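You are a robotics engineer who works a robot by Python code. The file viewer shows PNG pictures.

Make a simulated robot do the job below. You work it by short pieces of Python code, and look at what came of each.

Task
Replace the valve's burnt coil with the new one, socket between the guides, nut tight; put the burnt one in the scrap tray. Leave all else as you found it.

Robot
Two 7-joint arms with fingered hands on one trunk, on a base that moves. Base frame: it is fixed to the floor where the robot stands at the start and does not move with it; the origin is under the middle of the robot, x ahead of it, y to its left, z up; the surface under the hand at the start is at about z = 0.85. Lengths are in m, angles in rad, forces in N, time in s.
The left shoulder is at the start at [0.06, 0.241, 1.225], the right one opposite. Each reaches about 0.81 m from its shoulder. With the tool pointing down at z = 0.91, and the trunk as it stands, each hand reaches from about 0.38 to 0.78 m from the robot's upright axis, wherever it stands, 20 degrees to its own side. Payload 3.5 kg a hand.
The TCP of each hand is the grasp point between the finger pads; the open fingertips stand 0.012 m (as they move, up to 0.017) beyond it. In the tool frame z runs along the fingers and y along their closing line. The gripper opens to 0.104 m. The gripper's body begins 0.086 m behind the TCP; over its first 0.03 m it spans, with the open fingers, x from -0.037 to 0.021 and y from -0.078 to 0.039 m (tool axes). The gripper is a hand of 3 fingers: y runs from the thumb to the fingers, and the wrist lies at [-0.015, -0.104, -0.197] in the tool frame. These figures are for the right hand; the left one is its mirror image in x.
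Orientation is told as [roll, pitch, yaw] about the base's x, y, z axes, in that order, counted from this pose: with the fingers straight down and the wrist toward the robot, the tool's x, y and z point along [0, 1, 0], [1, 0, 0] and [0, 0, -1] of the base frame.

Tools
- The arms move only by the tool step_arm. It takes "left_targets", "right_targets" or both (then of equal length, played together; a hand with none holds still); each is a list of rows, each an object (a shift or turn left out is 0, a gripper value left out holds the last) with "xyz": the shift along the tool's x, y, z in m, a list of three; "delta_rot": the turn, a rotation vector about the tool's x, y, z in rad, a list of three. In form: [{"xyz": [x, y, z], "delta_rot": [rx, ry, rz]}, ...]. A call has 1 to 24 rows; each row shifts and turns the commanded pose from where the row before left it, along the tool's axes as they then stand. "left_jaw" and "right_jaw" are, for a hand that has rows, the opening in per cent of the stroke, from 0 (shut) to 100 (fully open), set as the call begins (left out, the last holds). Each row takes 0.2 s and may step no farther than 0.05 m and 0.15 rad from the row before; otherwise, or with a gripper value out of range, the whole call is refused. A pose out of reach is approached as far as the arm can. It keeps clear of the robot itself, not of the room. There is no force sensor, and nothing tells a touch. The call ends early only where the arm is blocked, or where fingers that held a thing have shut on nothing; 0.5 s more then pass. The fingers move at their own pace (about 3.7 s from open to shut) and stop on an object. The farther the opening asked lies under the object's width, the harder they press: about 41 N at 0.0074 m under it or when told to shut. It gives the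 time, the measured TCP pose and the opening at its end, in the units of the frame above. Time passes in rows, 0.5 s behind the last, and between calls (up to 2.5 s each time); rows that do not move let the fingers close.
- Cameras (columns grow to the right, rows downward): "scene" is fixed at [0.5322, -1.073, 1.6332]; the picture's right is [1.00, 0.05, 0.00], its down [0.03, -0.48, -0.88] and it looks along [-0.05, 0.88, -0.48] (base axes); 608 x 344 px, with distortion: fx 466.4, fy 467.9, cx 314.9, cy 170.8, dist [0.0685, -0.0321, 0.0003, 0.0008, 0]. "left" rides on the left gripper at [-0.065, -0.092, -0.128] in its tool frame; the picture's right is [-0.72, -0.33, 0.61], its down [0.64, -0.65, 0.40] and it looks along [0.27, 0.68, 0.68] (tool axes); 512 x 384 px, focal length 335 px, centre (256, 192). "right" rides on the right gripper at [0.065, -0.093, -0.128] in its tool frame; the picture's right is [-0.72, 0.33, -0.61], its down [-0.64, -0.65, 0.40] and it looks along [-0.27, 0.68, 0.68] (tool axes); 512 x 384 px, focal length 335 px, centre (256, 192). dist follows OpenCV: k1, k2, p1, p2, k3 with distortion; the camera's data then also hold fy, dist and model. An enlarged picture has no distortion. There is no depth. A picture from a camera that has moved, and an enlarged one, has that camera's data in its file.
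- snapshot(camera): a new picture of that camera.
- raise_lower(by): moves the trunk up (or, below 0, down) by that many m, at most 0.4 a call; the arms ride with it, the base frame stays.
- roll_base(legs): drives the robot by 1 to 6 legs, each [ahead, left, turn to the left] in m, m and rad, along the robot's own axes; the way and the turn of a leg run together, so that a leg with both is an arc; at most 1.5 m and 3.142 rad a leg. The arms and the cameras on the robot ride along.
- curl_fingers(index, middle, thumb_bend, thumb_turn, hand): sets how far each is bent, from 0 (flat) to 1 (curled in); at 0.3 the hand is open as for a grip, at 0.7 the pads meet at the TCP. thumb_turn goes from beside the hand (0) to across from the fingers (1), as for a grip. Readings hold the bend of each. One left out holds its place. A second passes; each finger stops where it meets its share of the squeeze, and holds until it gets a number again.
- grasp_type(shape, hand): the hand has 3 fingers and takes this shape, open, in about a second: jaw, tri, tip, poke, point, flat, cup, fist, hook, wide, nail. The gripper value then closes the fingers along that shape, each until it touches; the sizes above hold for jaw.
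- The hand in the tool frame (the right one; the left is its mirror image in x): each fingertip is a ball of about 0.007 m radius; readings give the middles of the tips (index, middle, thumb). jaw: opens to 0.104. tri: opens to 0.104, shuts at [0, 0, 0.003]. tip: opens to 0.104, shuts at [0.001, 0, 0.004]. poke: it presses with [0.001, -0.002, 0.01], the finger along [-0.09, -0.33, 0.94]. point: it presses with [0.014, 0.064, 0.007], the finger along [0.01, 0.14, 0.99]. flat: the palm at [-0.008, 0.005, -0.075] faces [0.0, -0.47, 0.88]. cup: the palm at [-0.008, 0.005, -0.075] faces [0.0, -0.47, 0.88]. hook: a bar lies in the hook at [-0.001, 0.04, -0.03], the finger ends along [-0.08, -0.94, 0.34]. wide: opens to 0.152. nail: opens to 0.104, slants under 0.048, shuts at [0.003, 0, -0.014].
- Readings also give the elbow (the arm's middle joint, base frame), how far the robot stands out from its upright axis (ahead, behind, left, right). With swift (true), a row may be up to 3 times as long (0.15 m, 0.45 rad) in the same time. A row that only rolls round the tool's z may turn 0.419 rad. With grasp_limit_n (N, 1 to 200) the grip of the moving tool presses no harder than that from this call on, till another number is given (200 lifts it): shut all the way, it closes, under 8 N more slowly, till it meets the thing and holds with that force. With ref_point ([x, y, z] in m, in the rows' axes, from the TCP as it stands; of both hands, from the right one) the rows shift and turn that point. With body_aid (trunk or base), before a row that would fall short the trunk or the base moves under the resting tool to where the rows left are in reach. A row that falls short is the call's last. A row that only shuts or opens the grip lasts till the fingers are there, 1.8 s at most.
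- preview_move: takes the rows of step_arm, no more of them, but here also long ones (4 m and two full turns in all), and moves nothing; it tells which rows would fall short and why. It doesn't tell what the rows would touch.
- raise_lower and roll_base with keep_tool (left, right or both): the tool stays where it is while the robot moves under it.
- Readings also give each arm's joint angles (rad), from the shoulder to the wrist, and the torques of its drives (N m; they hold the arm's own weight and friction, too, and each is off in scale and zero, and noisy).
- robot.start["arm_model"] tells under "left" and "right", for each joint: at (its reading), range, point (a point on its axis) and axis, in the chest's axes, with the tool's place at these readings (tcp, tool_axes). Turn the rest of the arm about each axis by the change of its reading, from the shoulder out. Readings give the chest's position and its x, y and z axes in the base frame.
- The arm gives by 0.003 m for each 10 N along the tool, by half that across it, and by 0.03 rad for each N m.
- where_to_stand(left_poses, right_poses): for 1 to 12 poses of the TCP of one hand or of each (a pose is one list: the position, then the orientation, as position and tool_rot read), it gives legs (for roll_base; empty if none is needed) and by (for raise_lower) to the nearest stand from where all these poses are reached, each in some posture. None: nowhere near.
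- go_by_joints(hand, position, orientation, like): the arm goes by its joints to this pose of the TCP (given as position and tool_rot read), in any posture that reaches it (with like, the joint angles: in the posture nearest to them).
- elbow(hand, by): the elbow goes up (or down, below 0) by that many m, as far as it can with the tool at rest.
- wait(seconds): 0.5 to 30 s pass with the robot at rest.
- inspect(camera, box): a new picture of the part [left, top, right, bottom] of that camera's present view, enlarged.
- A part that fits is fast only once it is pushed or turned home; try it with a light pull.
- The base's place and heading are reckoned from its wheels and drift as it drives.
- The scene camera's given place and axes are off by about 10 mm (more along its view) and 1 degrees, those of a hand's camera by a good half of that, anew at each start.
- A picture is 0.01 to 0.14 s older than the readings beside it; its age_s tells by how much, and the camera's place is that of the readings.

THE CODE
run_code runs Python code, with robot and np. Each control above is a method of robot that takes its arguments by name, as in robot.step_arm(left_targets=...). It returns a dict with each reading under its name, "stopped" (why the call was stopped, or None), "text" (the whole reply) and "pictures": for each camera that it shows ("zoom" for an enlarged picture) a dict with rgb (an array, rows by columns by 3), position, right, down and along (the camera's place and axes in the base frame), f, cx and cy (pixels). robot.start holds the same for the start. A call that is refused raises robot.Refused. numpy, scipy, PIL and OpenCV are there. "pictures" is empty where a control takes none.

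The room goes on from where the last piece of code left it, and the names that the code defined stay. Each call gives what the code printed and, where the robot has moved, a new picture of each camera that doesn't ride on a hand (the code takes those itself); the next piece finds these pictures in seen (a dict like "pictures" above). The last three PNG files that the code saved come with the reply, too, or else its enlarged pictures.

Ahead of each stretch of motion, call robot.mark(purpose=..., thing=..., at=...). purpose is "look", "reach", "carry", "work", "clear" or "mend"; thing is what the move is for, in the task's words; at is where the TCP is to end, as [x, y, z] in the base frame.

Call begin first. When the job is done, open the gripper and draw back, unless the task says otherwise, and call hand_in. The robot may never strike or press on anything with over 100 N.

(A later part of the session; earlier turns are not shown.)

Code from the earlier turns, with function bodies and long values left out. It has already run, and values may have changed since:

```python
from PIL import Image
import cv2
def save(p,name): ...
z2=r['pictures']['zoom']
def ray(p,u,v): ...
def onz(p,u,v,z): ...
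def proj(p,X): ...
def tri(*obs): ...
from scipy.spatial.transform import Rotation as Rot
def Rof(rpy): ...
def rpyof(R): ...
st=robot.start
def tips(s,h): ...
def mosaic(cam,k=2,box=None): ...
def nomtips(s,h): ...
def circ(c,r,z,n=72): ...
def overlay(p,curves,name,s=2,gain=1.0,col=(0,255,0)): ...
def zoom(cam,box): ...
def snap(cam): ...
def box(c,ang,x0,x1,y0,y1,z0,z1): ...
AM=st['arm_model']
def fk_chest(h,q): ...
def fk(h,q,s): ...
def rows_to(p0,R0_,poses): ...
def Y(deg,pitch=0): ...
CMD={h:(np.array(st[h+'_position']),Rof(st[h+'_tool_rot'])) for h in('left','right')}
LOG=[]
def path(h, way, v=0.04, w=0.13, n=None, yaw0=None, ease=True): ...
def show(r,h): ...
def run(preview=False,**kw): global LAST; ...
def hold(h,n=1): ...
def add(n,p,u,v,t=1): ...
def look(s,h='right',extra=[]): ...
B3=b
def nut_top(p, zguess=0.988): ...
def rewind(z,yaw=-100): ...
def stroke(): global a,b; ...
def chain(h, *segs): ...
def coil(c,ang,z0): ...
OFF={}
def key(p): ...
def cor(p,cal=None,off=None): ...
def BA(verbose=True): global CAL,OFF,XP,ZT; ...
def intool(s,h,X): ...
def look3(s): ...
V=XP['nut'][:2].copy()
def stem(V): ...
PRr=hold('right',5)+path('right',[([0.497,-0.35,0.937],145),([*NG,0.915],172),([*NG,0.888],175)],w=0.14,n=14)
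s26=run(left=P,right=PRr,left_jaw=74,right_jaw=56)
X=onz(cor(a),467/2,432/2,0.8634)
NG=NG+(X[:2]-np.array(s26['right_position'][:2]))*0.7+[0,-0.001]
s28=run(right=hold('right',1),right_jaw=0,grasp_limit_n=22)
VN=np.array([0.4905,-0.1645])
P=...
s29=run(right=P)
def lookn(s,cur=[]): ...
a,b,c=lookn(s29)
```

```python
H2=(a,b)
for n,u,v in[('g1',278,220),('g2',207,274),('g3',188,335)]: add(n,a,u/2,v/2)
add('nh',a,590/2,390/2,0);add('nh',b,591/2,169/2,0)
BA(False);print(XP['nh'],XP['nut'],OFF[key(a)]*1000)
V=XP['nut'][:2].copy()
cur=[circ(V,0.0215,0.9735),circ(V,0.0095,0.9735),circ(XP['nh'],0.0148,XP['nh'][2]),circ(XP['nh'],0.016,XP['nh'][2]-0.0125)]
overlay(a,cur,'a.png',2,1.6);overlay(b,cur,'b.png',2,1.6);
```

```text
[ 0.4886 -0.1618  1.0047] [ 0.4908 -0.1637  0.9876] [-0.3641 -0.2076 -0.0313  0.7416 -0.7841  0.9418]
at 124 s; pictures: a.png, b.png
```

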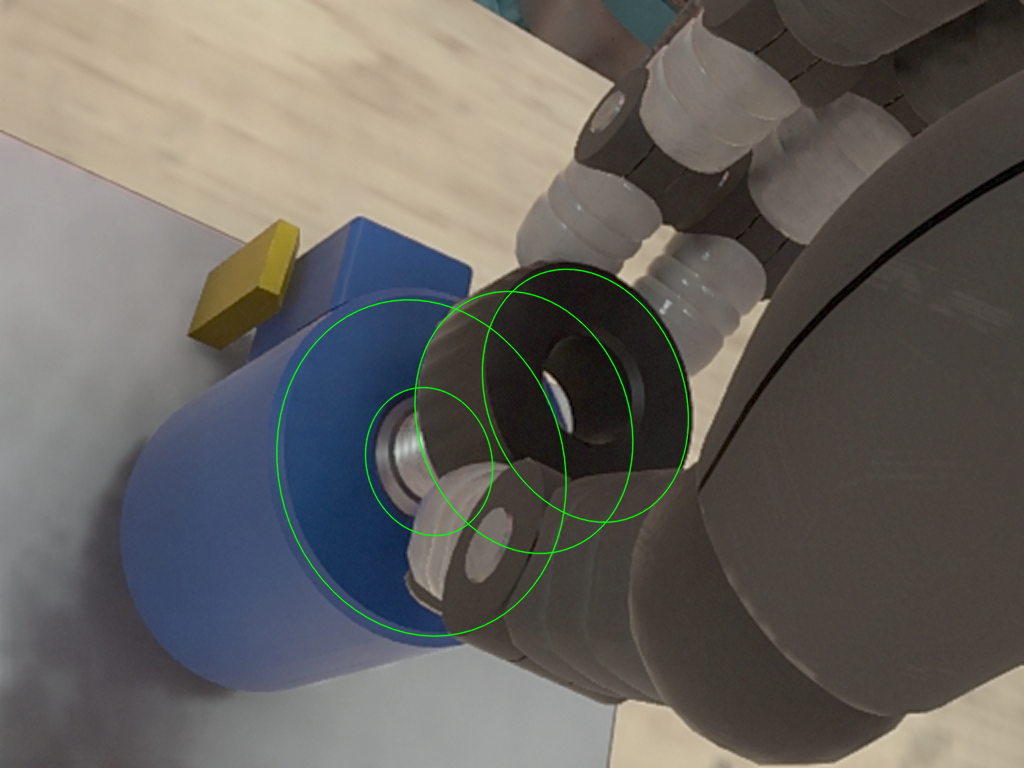

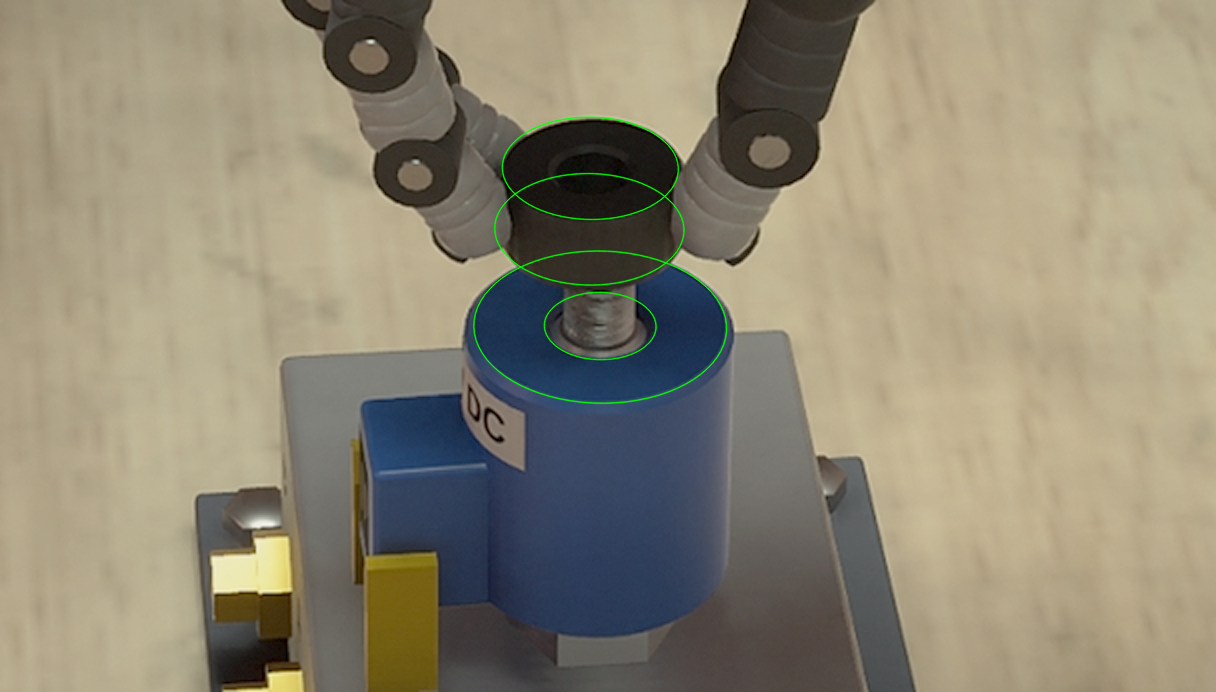

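```python
VN=VN+[0.0021,-0.0007]
s30=run(right=[([*VN,z],Y(175)) for z in(1.0035,1.001,0.998,0.995,0.992,0.990)])
def lookn(s,cur=[]):
    a=zoom('right',[130,170,330,350]);b=zoom('scene',[280,215,350,265])
    overlay(a,cur,'a.png',2,1.6);overlay(b,cur,'b.png',2,1.6);return a,b
a,b=lookn(s30)
print('nut top now',nut_top(b,0.992),'tight',nut_top(z2),'after 2nd stroke',nut_top(B3))
```

```text
right t 125.6 stop None pos [0.4908, -0.166, 0.99] cmd [ 0.4926 -0.1652  0.99  ] rot [  0.    0.1 174.9] cmd [  0.   0. 175.] open 0.0236
  tips [[0.0073, 0.0185, 0.004], [-0.0112, 0.0176, 0.0038], [-0.0003, -0.0198, 0.003]] bend [0.62, 0.61, 0.6, 1.0]
  q [1.721, 0.281, -1.834, 0.925, 2.182, -1.883, -2.403] tau [14.82, -0.63, 4.27, -2.11, -0.42, 0.4, -0.18] chest [0.0389, -0.0011, 1.2291] base [0.001, 0.0033, -0.002]
nut top now 0.99171 tight 0.98785 after 2nd stroke 0.98926
at 126 s; pictures: scene, a.png, b.png
```

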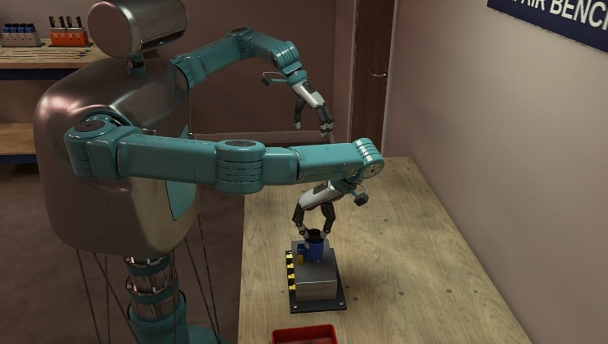

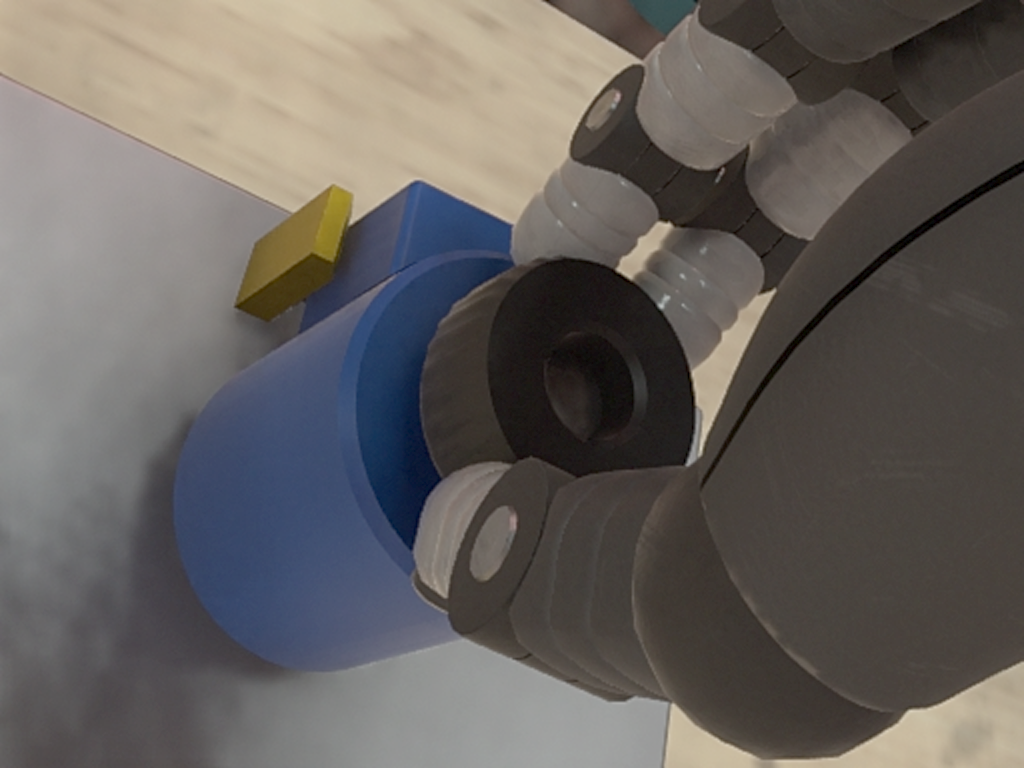

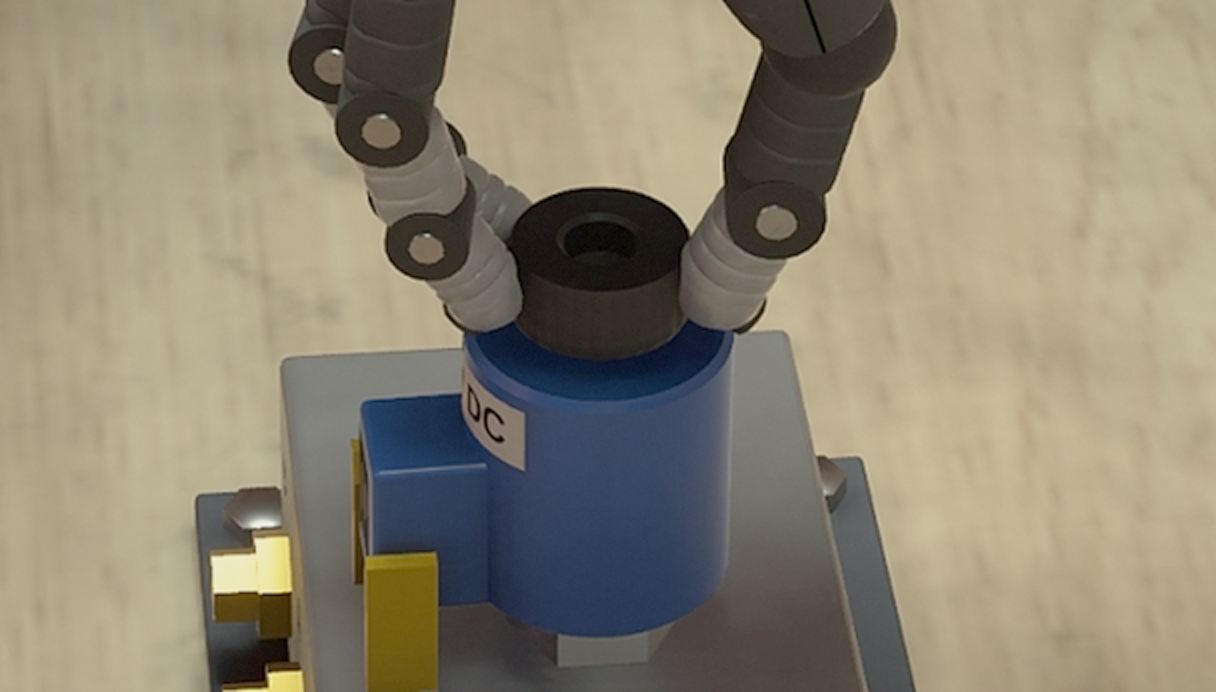

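```python
TIGHT=0.98785;AX=np.array([0.4919,-0.1637])
def turn(y0,y1,z0,z1,n,off=(0,0),ease=True):
    wt=np.ones(n)
    if ease: wt[0]=wt[-1]=0.45;wt[1]=wt[-2]=0.85
    out=[]
    for u in np.cumsum(wt)/wt.sum():
        R=Y(y0+(y1-y0)*u);out.append((np.array([*AX,z0+(z1-z0)*u])-R@[*off,0],R))
    return out
robot.mark(purpose='work',thing='nut',at=[0.4908,-0.1637,0.9885])
s31=run(right=turn(175,-100,0.9892,0.9882,24,off=(-0.0013,0)))
a,b=lookn(s31)
```

```text
right t 130.9 stop None pos [0.493, -0.1659, 0.9892] cmd [ 0.4932 -0.1639  0.9882] rot [   0.2   -0.2 -100.4] cmd [   0.    0. -100.] open 0.0224
  tips [[0.0067, 0.0172, 0.0041], [-0.0112, 0.0176, 0.0038], [-0.0003, -0.021, 0.0026]] bend [0.62, 0.62, 0.59, 1.0]
  q [1.902, 0.22, -2.037, 1.436, 1.681, -1.826, 2.875] tau [11.94, 0.36, 4.11, -0.88, 0.18, -0.5, 0.02] chest [0.039, -0.0, 1.2274] base [0.001, 0.0033, -0.002]
at 131 s; pictures: scene, a.png, b.png
```

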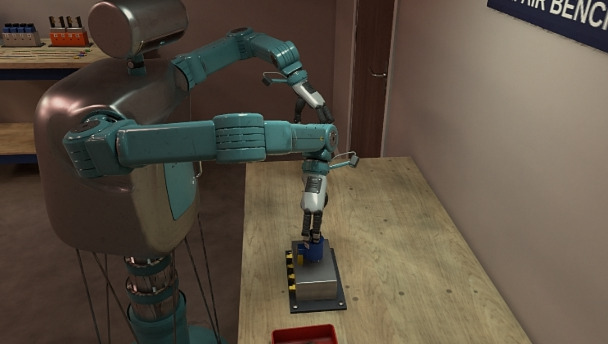

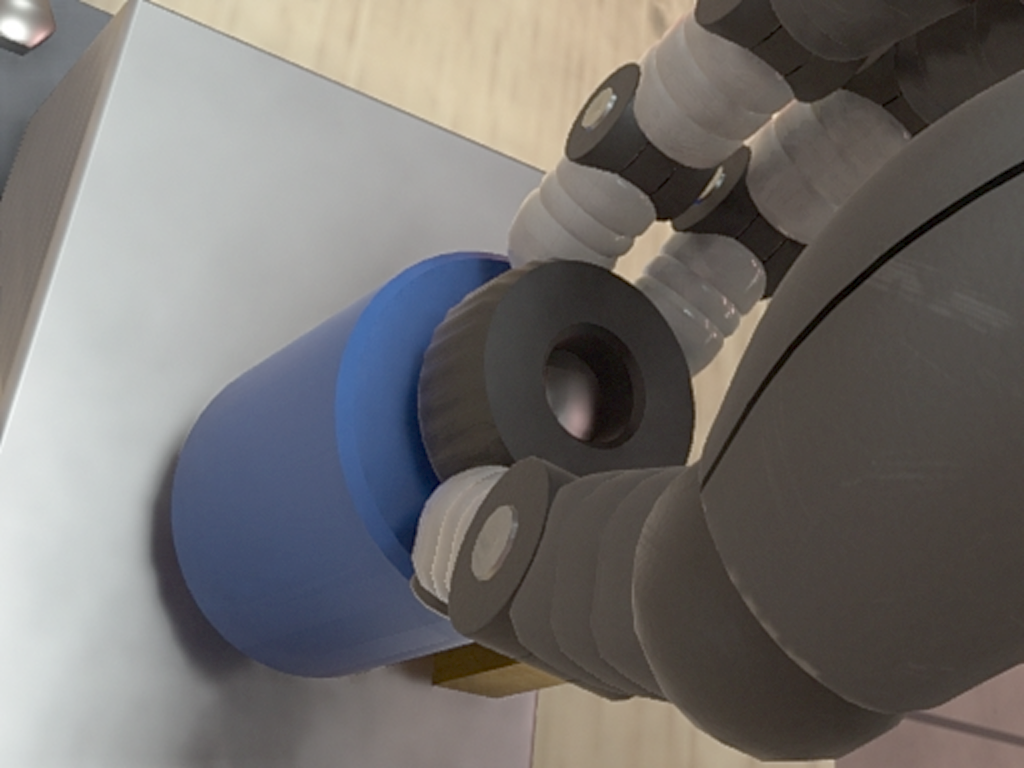

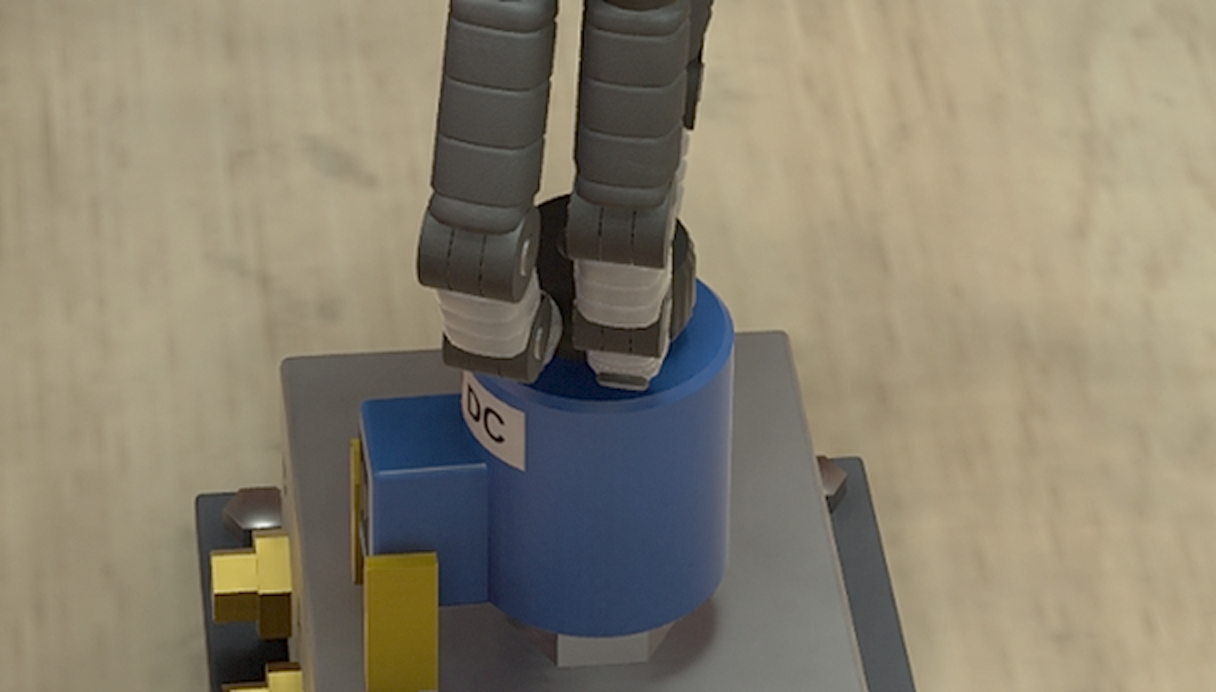

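```python
AX=np.array([0.4916,-0.1636])
def rewind2(z):
    return run(right=hold('right')+path('right',[([*AX,z],175)],w=0.25),right_jaw=55)
s32=rewind2(0.9892)
a,b=lookn(s32);H=[0.99171-TIGHT,nut_top(b,0.991)-TIGHT];print(np.array(H)*1000)
```

```text
right t 137.1 stop None pos [0.4913, -0.1644, 0.9903] cmd [ 0.4916 -0.1636  0.9892] rot [  0.2  -0.1 174.9] cmd [  0.   0. 175.] open 0.0567
  tips [[0.0069, 0.035, 0.0048], [-0.0104, 0.0354, 0.0039], [0.0009, -0.0368, 0.0033]] bend [0.48, 0.48, 0.48, 1.0]
  q [1.71, 0.281, -1.796, 0.925, 2.155, -1.904, -2.384] tau [15.35, 0.18, 4.04, -0.78, 0.23, -0.42, 0.08] chest [0.0402, -0.0001, 1.2268] base [0.001, 0.0033, -0.002]
[3.86 3.14]
at 137 s; pictures: scene, a.png, b.png
```

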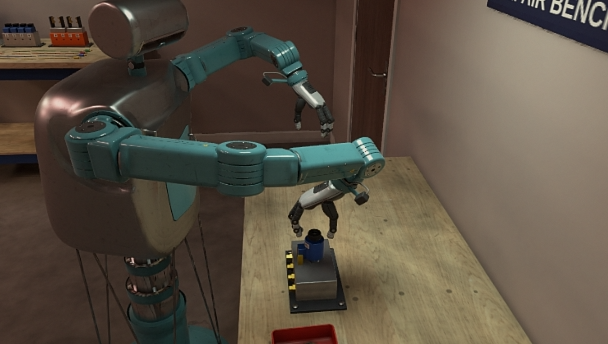

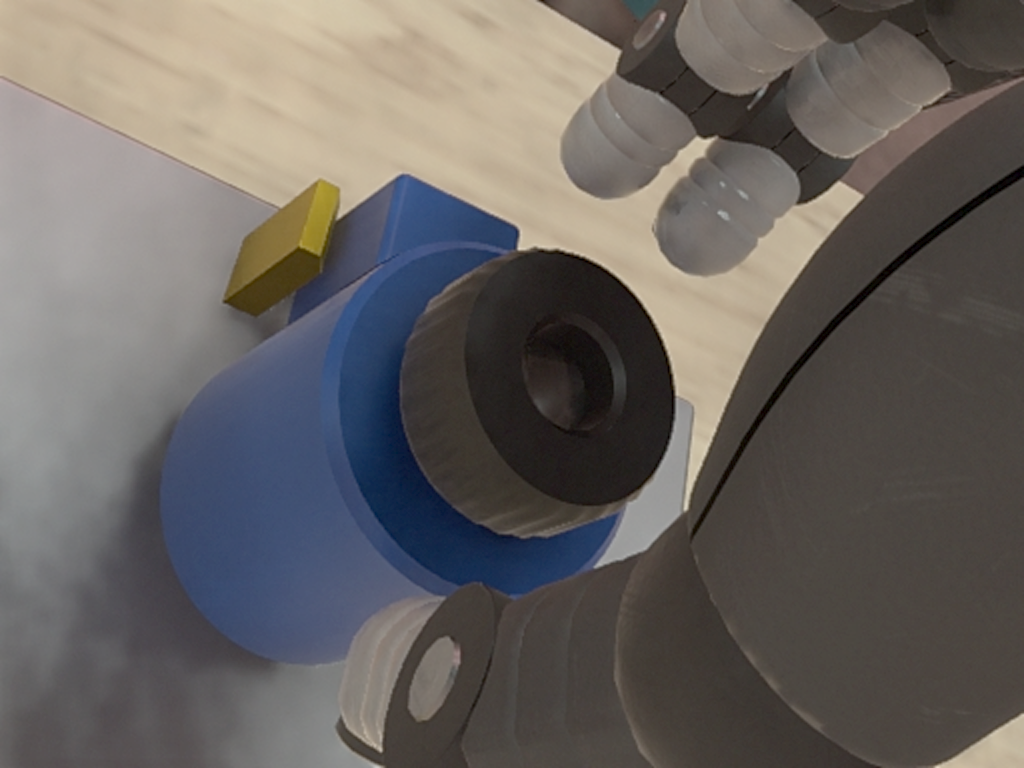

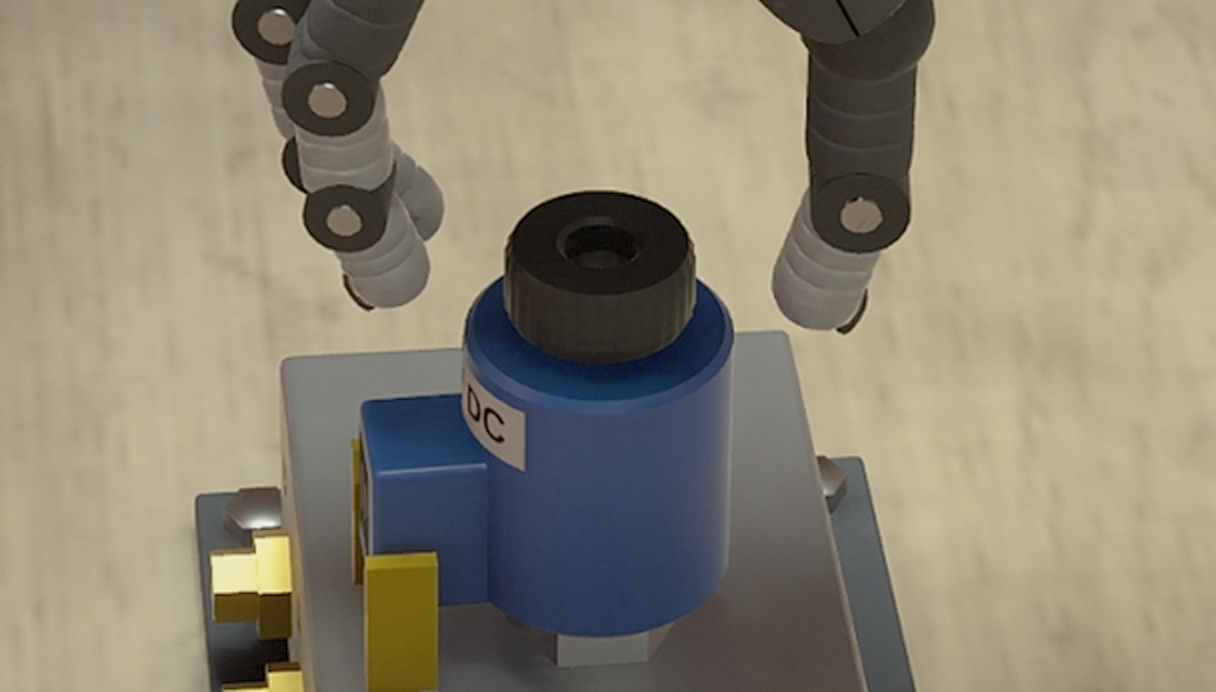

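```python
def stroke2(y1=-100,lim=None):
    z=TIGHT+H[-1]-0.0028
    P=[(np.array([*AX,z]),Y(175))]*2+turn(175,y1,z,z-0.001*(175-y1)/360-0.0002,22)
    kw={} if lim is None else {'grasp_limit_n':lim}
    return run(right=P,right_jaw=0,**kw)
for i in range(3):
    s=stroke2();assert s['stopped'] is None
    s=rewind2(TIGHT+H[-1]-0.0035);assert s['stopped'] is None
    a,b=lookn(s);H.append(nut_top(b,TIGHT+H[-1])-TIGHT);print(np.array(H)*1000)
    e=np.array(s['right_position'])-CMD['right'][0];print('err',e*1000)
    if H[-2]-H[-1]<0.0005 or np.abs(e).max()>0.003: break
```

```text
right t 142.4 stop None pos [0.4901, -0.1642, 0.9879] cmd [ 0.4916 -0.1636  0.9872] rot [   0.     0.1 -100. ] cmd [   0.    0. -100.] open 0.0219
  tips [[0.0062, 0.0196, 0.0028], [-0.0109, 0.0179, 0.0036], [-0.0014, -0.0201, 0.0035]] bend [0.6, 0.63, 0.62, 1.0]
  q [1.925, 0.213, -2.07, 1.45, 1.712, -1.794, 2.875] tau [15.14, 0.49, 4.59, -2.74, -1.17, -0.22, 0.22] chest [0.0387, -0.0004, 1.2271] base [0.001, 0.0033, -0.002]
right t 148.4 stop None pos [0.4904, -0.1633, 0.9896] cmd [ 0.4916 -0.1636  0.9875] rot [ -0.1  -0.2 174.8] cmd [  0.   0. 175.] open 0.0557
  tips [[0.0069, 0.036, 0.0047], [-0.0115, 0.0346, 0.0035], [-0.0001, -0.0362, 0.0033]] bend [0.48, 0.48, 0.5, 1.0]
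  q [1.693, 0.288, -1.766, 0.927, 2.135, -1.908, -2.377] tau [14.64, -0.79, 3.98, -1.34, 0.2, -0.42, 0.0] chest [0.0401, 0.0015, 1.2289] base [0.001, 0.0033, -0.002]
[3.86 3.14 2.46]
err [-1.2   0.3   2.11]
right t 155.2 stop None pos [0.4908, -0.1646, 0.9879] cmd [ 0.4916 -0.1636  0.9865] rot [   0.1   -0.1 -100.2] cmd [   0.    0. -100.] open 0.0197
  tips [[0.0087, 0.0161, 0.0051], [-0.0116, 0.0172, 0.0039], [0.0022, -0.0205, 0.0031]] bend [0.61, 0.63, 0.59, 1.0]
  q [1.902, 0.225, -2.032, 1.449, 1.682, -1.829, 2.88] tau [13.7, -1.19, 5.08, -1.59, 0.04, -0.14, -0.06] chest [0.0406, 0.0005, 1.2269] base [0.001, 0.0033, -0.002]
right t 161.4 stop None pos [0.4909, -0.1641, 0.9888] cmd [ 0.4916 -0.1636  0.9868] rot [  0.3   0.1 174.8] cmd [  0.   0. 175.] open 0.0574
  tips [[0.0051, 0.0363, 0.0037], [-0.0108, 0.0357, 0.0037], [0.0003, -0.0368, 0.0033]] bend [0.48, 0.48, 0.48, 1.0]
  q [1.7, 0.283, -1.78, 0.927, 2.138, -1.902, -2.377] tau [14.66, -1.0, 4.26, -0.99, 0.24, -0.46, 0.01] chest [0.0407, 0.0006, 1.2271] base [0.001, 0.0033, -0.002]
[3.86 3.14 2.46 1.75]
err [-0.7  -0.5   1.99]
right t 168.0 stop None pos [0.4911, -0.1649, 0.989] cmd [ 0.4916 -0.1636  0.9858] rot [   0.2   -0.2 -100.4] cmd [   0.    0. -100.] open 0.021
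  tips [[0.006, 0.0183, 0.0045], [-0.0117, 0.0171, 0.0039], [0.0009, -0.0213, 0.0031]] bend [0.61, 0.63, 0.59, 1.0]
  q [1.93, 0.209, -2.075, 1.445, 1.717, -1.796, 2.878] tau [13.84, -1.48, 5.76, -1.95, 0.09, -0.21, 0.05] chest [0.0407, 0.0004, 1.2267] base [0.001, 0.0033, -0.002]
right t 174.2 stop None pos [0.491, -0.1645, 0.9893] cmd [ 0.4916 -0.1636  0.9861] rot [  0.1  -0.1 174.6] cmd [  0.   0. 175.] open 0.0557
  tips [[0.0054, 0.0361, 0.0037], [-0.0104, 0.0363, 0.0043], [-0.0003, -0.0372, 0.0029]] bend [0.48, 0.48, 0.5, 1.0]
  q [1.705, 0.281, -1.796, 0.923, 2.155, -1.897, -2.381] tau [14.96, 0.09, 3.97, -0.84, 0.23, -0.33, 0.07] chest [0.0406, 0.0005, 1.2274] base [0.001, 0.0033, -0.002]
[3.86 3.14 2.46 1.75 1.  ]
err [-0.6 -0.9  3.2]
at 174 s; pictures: scene, a.png, b.png
```

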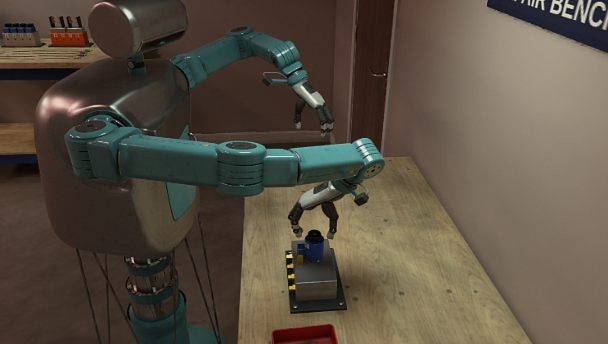

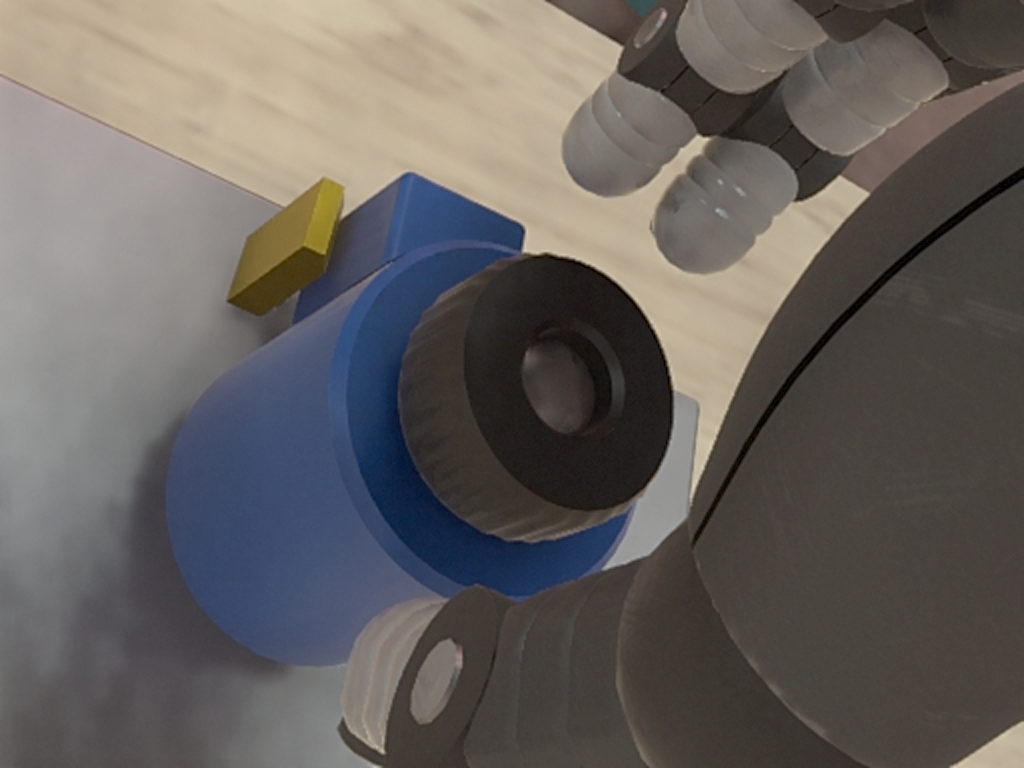

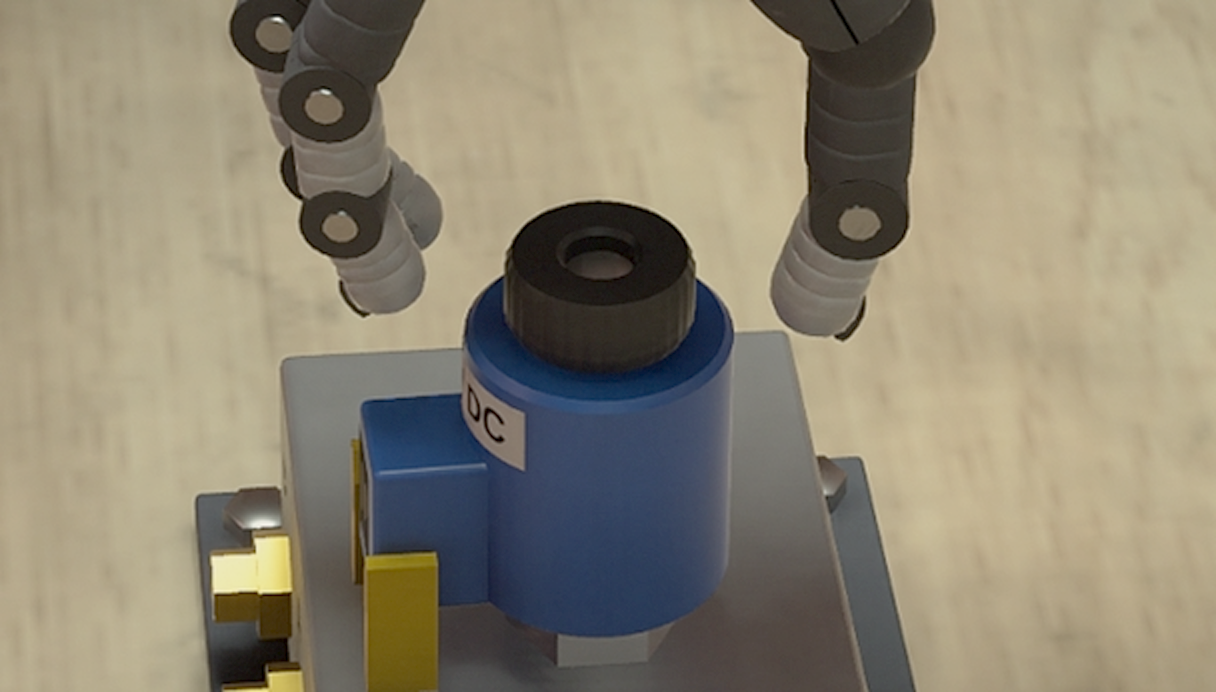

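```python
CMD['right']=(CMD['right'][0]+[0,0,0.0026],CMD['right'][1])
s=stroke2();assert s['stopped'] is None
s=rewind2(TIGHT+H[-1]-0.0035);assert s['stopped'] is None
a,b=lookn(s);H.append(nut_top(b,TIGHT+H[-1])-TIGHT);print(np.array(H)*1000)
e=np.array(s['right_position'])-CMD['right'][0];print('err',e*1000)
```

```text
right t 179.4 stop None pos [0.4908, -0.1647, 0.9857] cmd [ 0.4916 -0.1636  0.9851] rot [   0.    -0.3 -100.2] cmd [   0.    0. -100.] open 0.0232
  tips [[0.0071, 0.0179, 0.0044], [-0.0111, 0.0166, 0.0037], [0.0001, -0.0206, 0.0026]] bend [0.62, 0.63, 0.59, 1.0]
  q [1.895, 0.222, -2.033, 1.442, 1.679, -1.827, 2.878] tau [13.33, -0.03, 4.98, -1.94, -0.3, -0.57, 0.04] chest [0.0407, 0.001, 1.2272] base [0.001, 0.0033, -0.002]
right t 185.4 stop None pos [0.4912, -0.1643, 0.9858] cmd [ 0.4916 -0.1636  0.9854] rot [ -0.1  -0.2 174.9] cmd [  0.   0. 175.] open 0.057
  tips [[0.0057, 0.0364, 0.004], [-0.0112, 0.0365, 0.0036], [0.0002, -0.0361, 0.0033]] bend [0.48, 0.48, 0.49, 1.0]
  q [1.698, 0.281, -1.792, 0.92, 2.149, -1.895, -2.388] tau [15.3, -0.28, 4.22, -0.81, 0.26, -0.3, 0.07] chest [0.0407, 0.0006, 1.227] base [0.001, 0.0033, -0.002]
[3.86 3.14 2.46 1.75 1.   0.36]
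err [-0.4  -0.7   0.45]
at 185 s; pictures: scene, a.png, b.png
```

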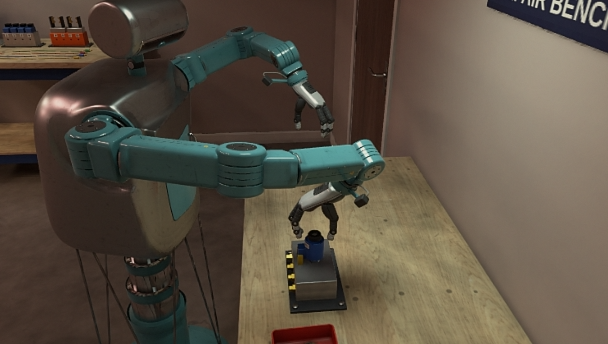

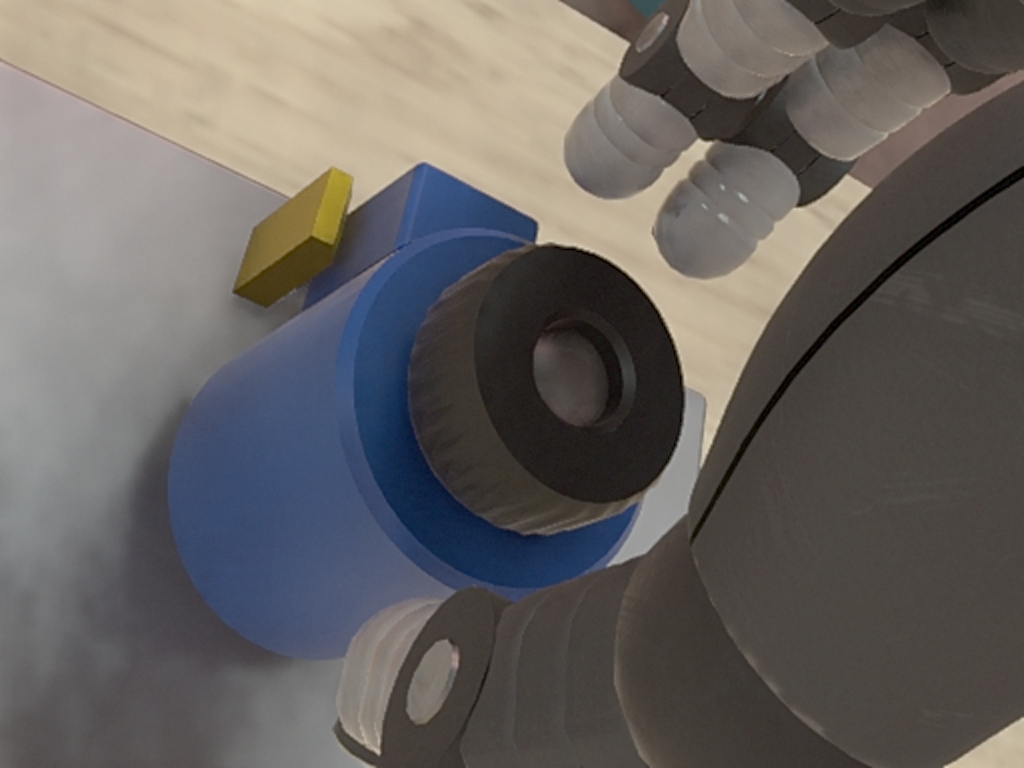

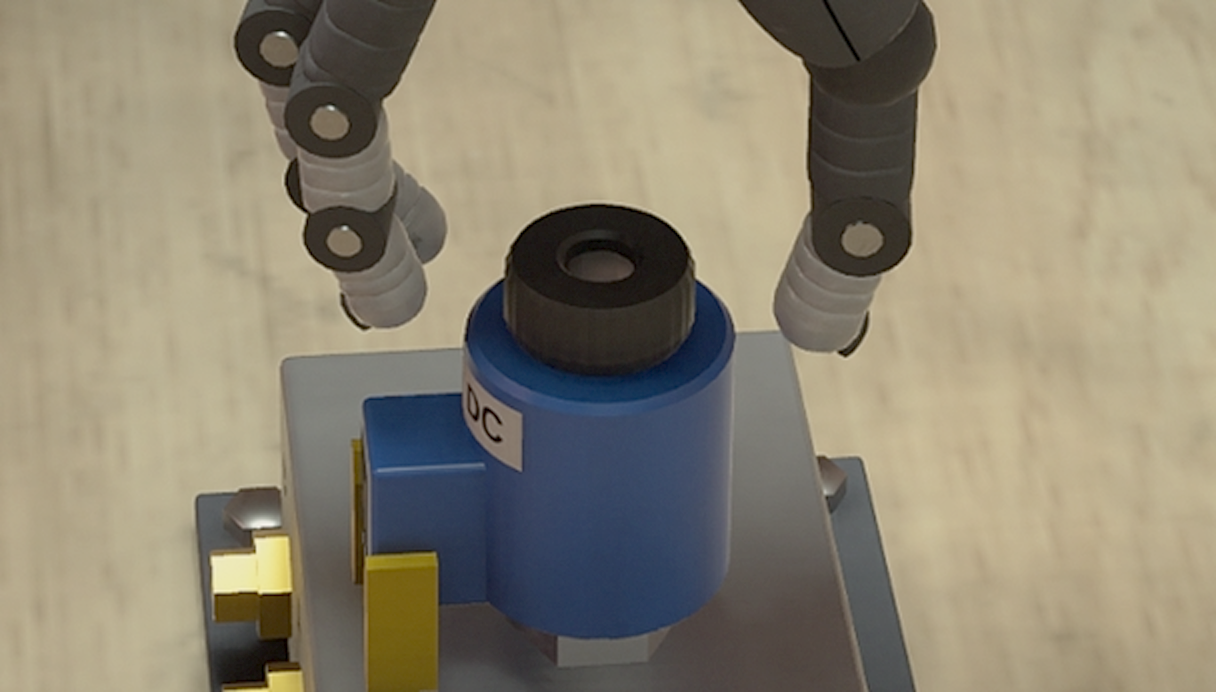

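```python
z=0.9855
s=run(right=[(np.array([*AX,z]),Y(175))]*2+turn(175,35,z,z-0.0002,14),right_jaw=0,grasp_limit_n=200)
a,b=lookn(s);F1=(a,b,s)
```

```text
right t 190.4 stop None pos [0.4928, -0.1642, 0.9867] cmd [ 0.4916 -0.1636  0.9853] rot [-0.1 -0.3 34.7] cmd [ 0.  0. 35.] open 0.0204
  tips [[0.0066, 0.0186, 0.0039], [-0.0111, 0.0153, 0.0032], [0.004, -0.0212, 0.0033]] bend [0.61, 0.64, 0.59, 0.99]
  q [2.004, 0.873, -2.114, 2.025, 1.171, -0.677, 0.761] tau [10.13, -3.01, 5.89, 0.83, 0.34, 0.76, 0.1] chest [0.0407, -0.002, 1.2257] base [0.001, 0.0033, -0.002]
at 190 s; pictures: scene, a.png, b.png
```

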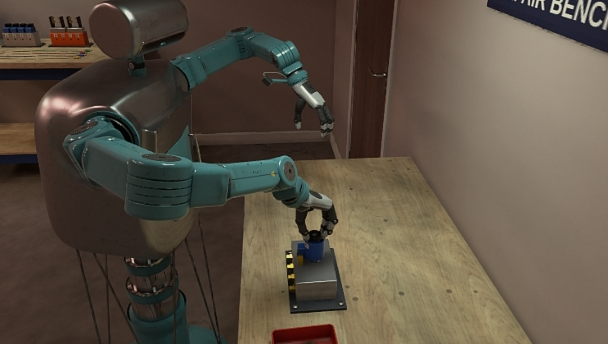

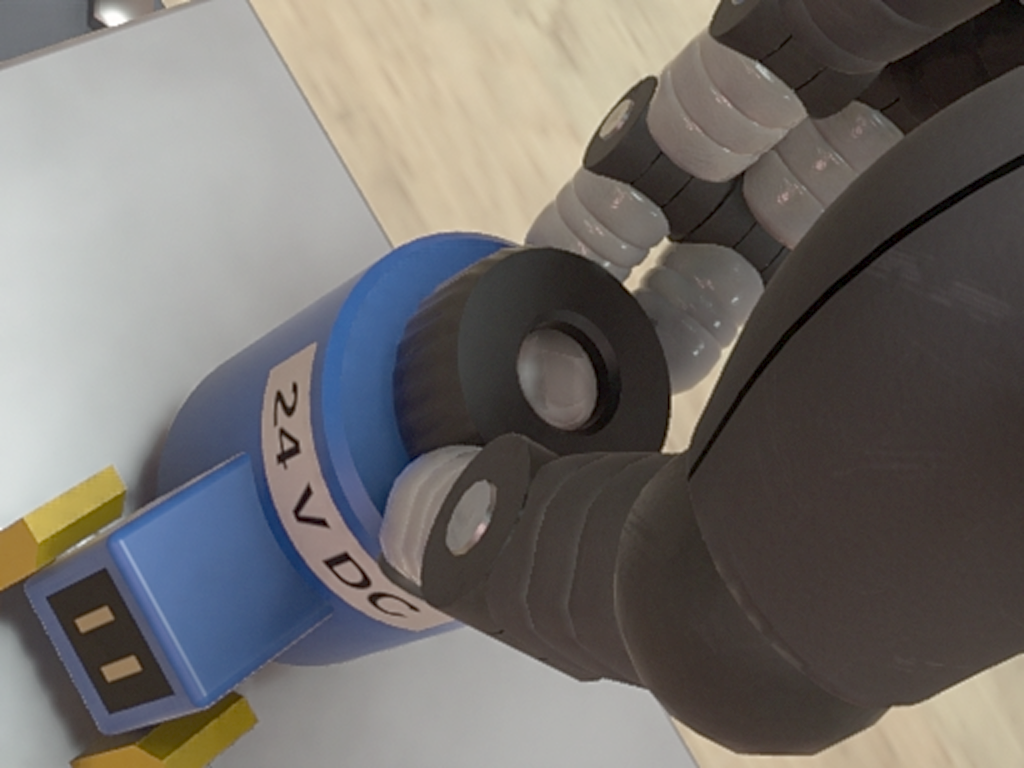

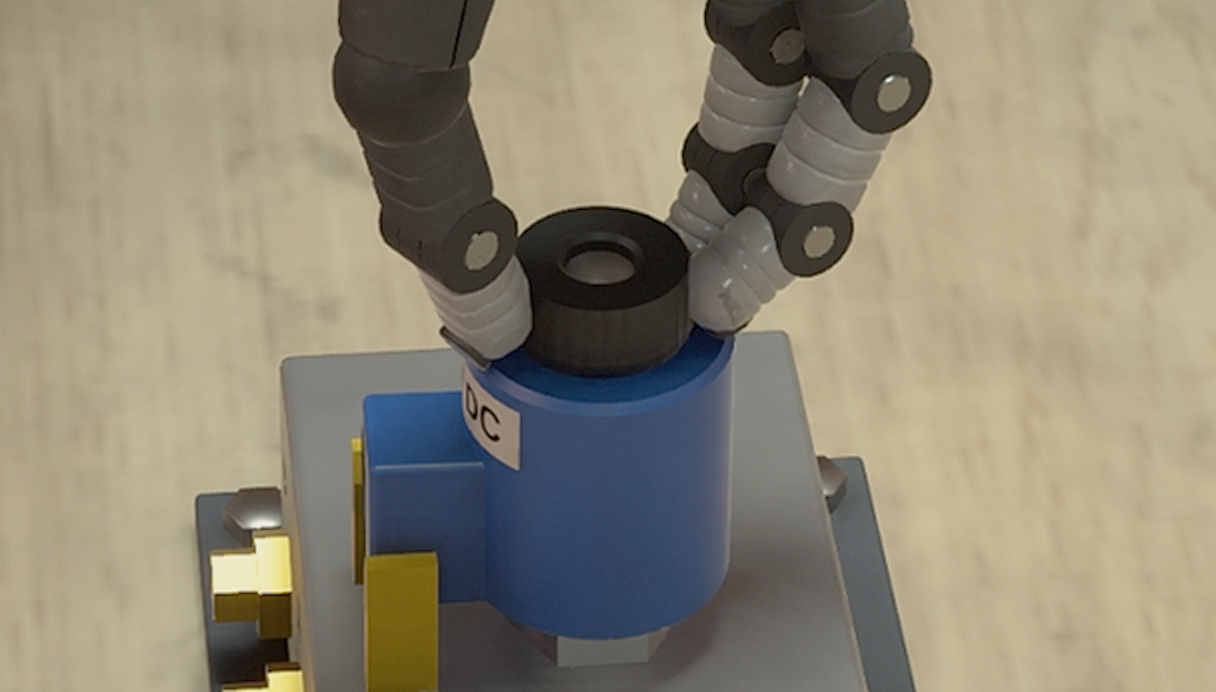

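```python
print('height over first',(nut_top(b)-TIGHT)*1000)
def reg(s):
    q=s['right_joint angles'];m=AM['right'];dq=np.array(q)-m['at'];C=np.array(s['chest axes']).T
    p,R,pts,ax=fk('right',q,s);Rs=[];Rc=np.eye(3)
    for i in range(7):
        a_=np.array(m['axis'][i]);Rc=Rc@Rot.from_rotvec(a_/np.linalg.norm(a_)*dq[i]).as_matrix();Rs.append(C@Rc)
    A=np.zeros((7,28));g=np.array([0,0,9.81])
    for j in range(7):
        for i in range(j,7):
            for k in range(3): A[j,3*i+k]=ax[j]@np.cross(Rs[i][:,k],g)
        A[j,21+j]=1
    J=np.array([np.r_[np.cross(ax[j],p-pts[j]),ax[j]] for j in range(7)])
    return A,J
free=[st]+[r for r in LOG if r['right_opening']>0.05]
sg=np.array([.5,.5,.3,.35,.08,.09,.05])
A=np.vstack([reg(r)[0]/sg[:,None] for r in free]);y=np.concatenate([np.array(r['right_joint torques'])/sg for r in free])
th=np.linalg.solve(A.T@A+np.diag([1]*21+[4]*4+[100]*3),A.T@y);print('rms',np.std(A@th-y))
def wrench(s):
    A,J=reg(s);e=(np.array(s['right_joint torques'])-A@th)/sg;Jw=J/sg[:,None]
    return np.linalg.solve(Jw.T@Jw+np.diag([1/100]*3+[1/0.02,1/0.02,1/1.]),Jw.T@e)
for r in LOG:
    if r['right_opening']<0.03: print(r['clock'],round(np.degrees(r['right_tool_rot'][2])),wrench(r).round(2))
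def knurl():
    ps=[zoom('scene',[300,226,330,243]) for _ in range(4)]
    p=dict(ps[0]);p['rgb']=np.mean([q['rgb'] for q in ps],0).astype(np.float32);return p
def unroll(p):
    an=np.radians(np.arange(-150,-30,0.5));zs=np.linspace(0.9855,0.9765,20)
    uv=np.array([proj(cor(p),np.c_[V[0]+0.016*np.cos(an),V[1]+0.016*np.sin(an),np.full(len(an),z)]) for z in zs],np.float32)
    return cv2.remap(p['rgb'].mean(2).astype(np.float32),uv[...,0],uv[...,1],cv2.INTER_LINEAR)
K1=knurl();Image.fromarray(np.clip(K1['rgb']*5,0,255).astype(np.uint8)).resize((1216,692)).save('a.png')
```

```text
height over first -0.0900000000000345
rms 0.7596714723900017
9.2 -100 [ 0.14 -1.45 -2.07  0.07  0.05 -0.02]
12.5 0 [-0.12 -2.34  1.71  0.06 -0.01 -0.04]
16.9 175 [-0.13  4.26  0.99 -0.02 -0.    0.13]
17.4 175 [-0.28  3.67  5.9   0.05  0.01  0.08]
29.8 175 [ 1.68 -1.12  8.25  0.01 -0.01  0.06]
42.6 175 [3.16 0.2  5.79 0.02 0.04 0.06]
55.6 175 [-1.38 -1.53  7.99 -0.05  0.   -0.02]
68.0 175 [ 0.86 -3.48  7.51 -0.04  0.02  0.04]
80.6 175 [ 2.15  0.7   0.47  0.    0.02 -0.08]
83.9 175 [ 0.49  0.29 -6.83  0.    0.01  0.11]
121.4 175 [ 0.91  0.16 -2.32  0.04 -0.01 -0.05]
124.1 175 [ 0.14 -0.26  0.4   0.09 -0.01 -0.02]
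125.6 175 [ 4.79  0.13 -2.11 -0.02  0.02  0.15]
130.9 -100 [-1.79 -0.55 -2.47  0.   -0.05 -0.05]
142.4 -100 [ 4.3  -0.33  0.8   0.   -0.04 -0.02]
155.2 -100 [-0.21  2.08 -0.02 -0.    0.03  0.02]
168.0 -100 [-0.34  3.19  1.67 -0.05  0.01 -0.11]
179.4 -100 [ 0.33  0.03  0.64 -0.02  0.01 -0.01]
190.4 35 [-3.42  1.82  0.79 -0.02  0.01  0.03]
at 190 s; pictures: a.png
```

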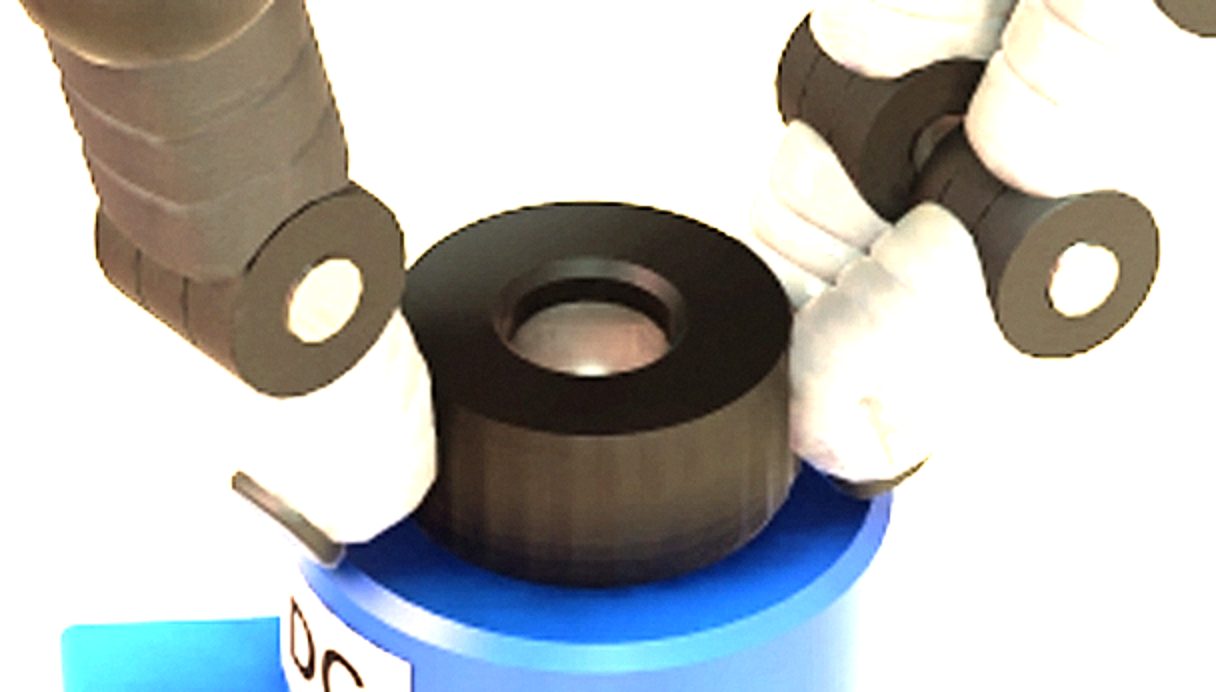

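```python
z=0.9853
s=run(right=turn(35,10,z,z,4,ease=False))
print(wrench(s).round(2))
a,b=lookn(s);print('height',(nut_top(b)-TIGHT)*1000)
K2=knurl()
def cmpk(Ks):
    rows=[]
    for K in Ks:
        u=unroll(K);u=u/cv2.GaussianBlur(u,(0,0),sigmaX=12,sigmaY=0.5)-1
        pr=u[3:15].mean(0)[40:200];F=[abs((pr*np.hanning(160)*np.exp(-1j*n*np.radians(0.5*np.arange(160)))).sum()) for n in range(16,80)]
        n=16+int(np.argmax(F));print('ribs',n,[ (m,round(np.degrees(np.angle((pr*np.hanning(160)*np.exp(-1j*m*np.radians(0.5*(np.arange(160)-80)))).sum()))/m,2)) for m in(30,36,40)])
        rows.append(np.clip(128+u*900,0,255).astype(np.uint8))
    Image.fromarray(np.vstack(rows)).resize((1200,100*len(Ks))).save('c.png')
cmpk([K1,K2])
```

```text
right t 191.9 stop None pos [0.4913, -0.164, 0.9868] cmd [ 0.4916 -0.1636  0.9853] rot [-0.4 -0.5  9.7] cmd [ 0.  0. 10.] open 0.0188
  tips [[0.0076, 0.0171, 0.0037], [-0.0109, 0.0167, 0.0028], [-0.0046, -0.0206, 0.0025]] bend [0.62, 0.64, 0.59, 1.0]
  q [1.936, 0.806, -2.021, 2.117, 0.904, -1.042, 1.389] tau [11.36, -1.32, 5.77, -1.1, -0.42, 0.51, 0.05] chest [0.0406, -0.0005, 1.2266] base [0.001, 0.0033, -0.002]
[0.91 0.77 0.01 0.1  0.11 0.1 ]
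height -0.0900000000000345
ribs 30 [(30, np.float64(-0.96)), (36, np.float64(0.82)), (40, np.float64(4.27))]
ribs 32 [(30, np.float64(-0.51)), (36, np.float64(0.51)), (40, np.float64(-1.92))]
at 192 s; pictures: scene, a.png, b.png, c.png
```

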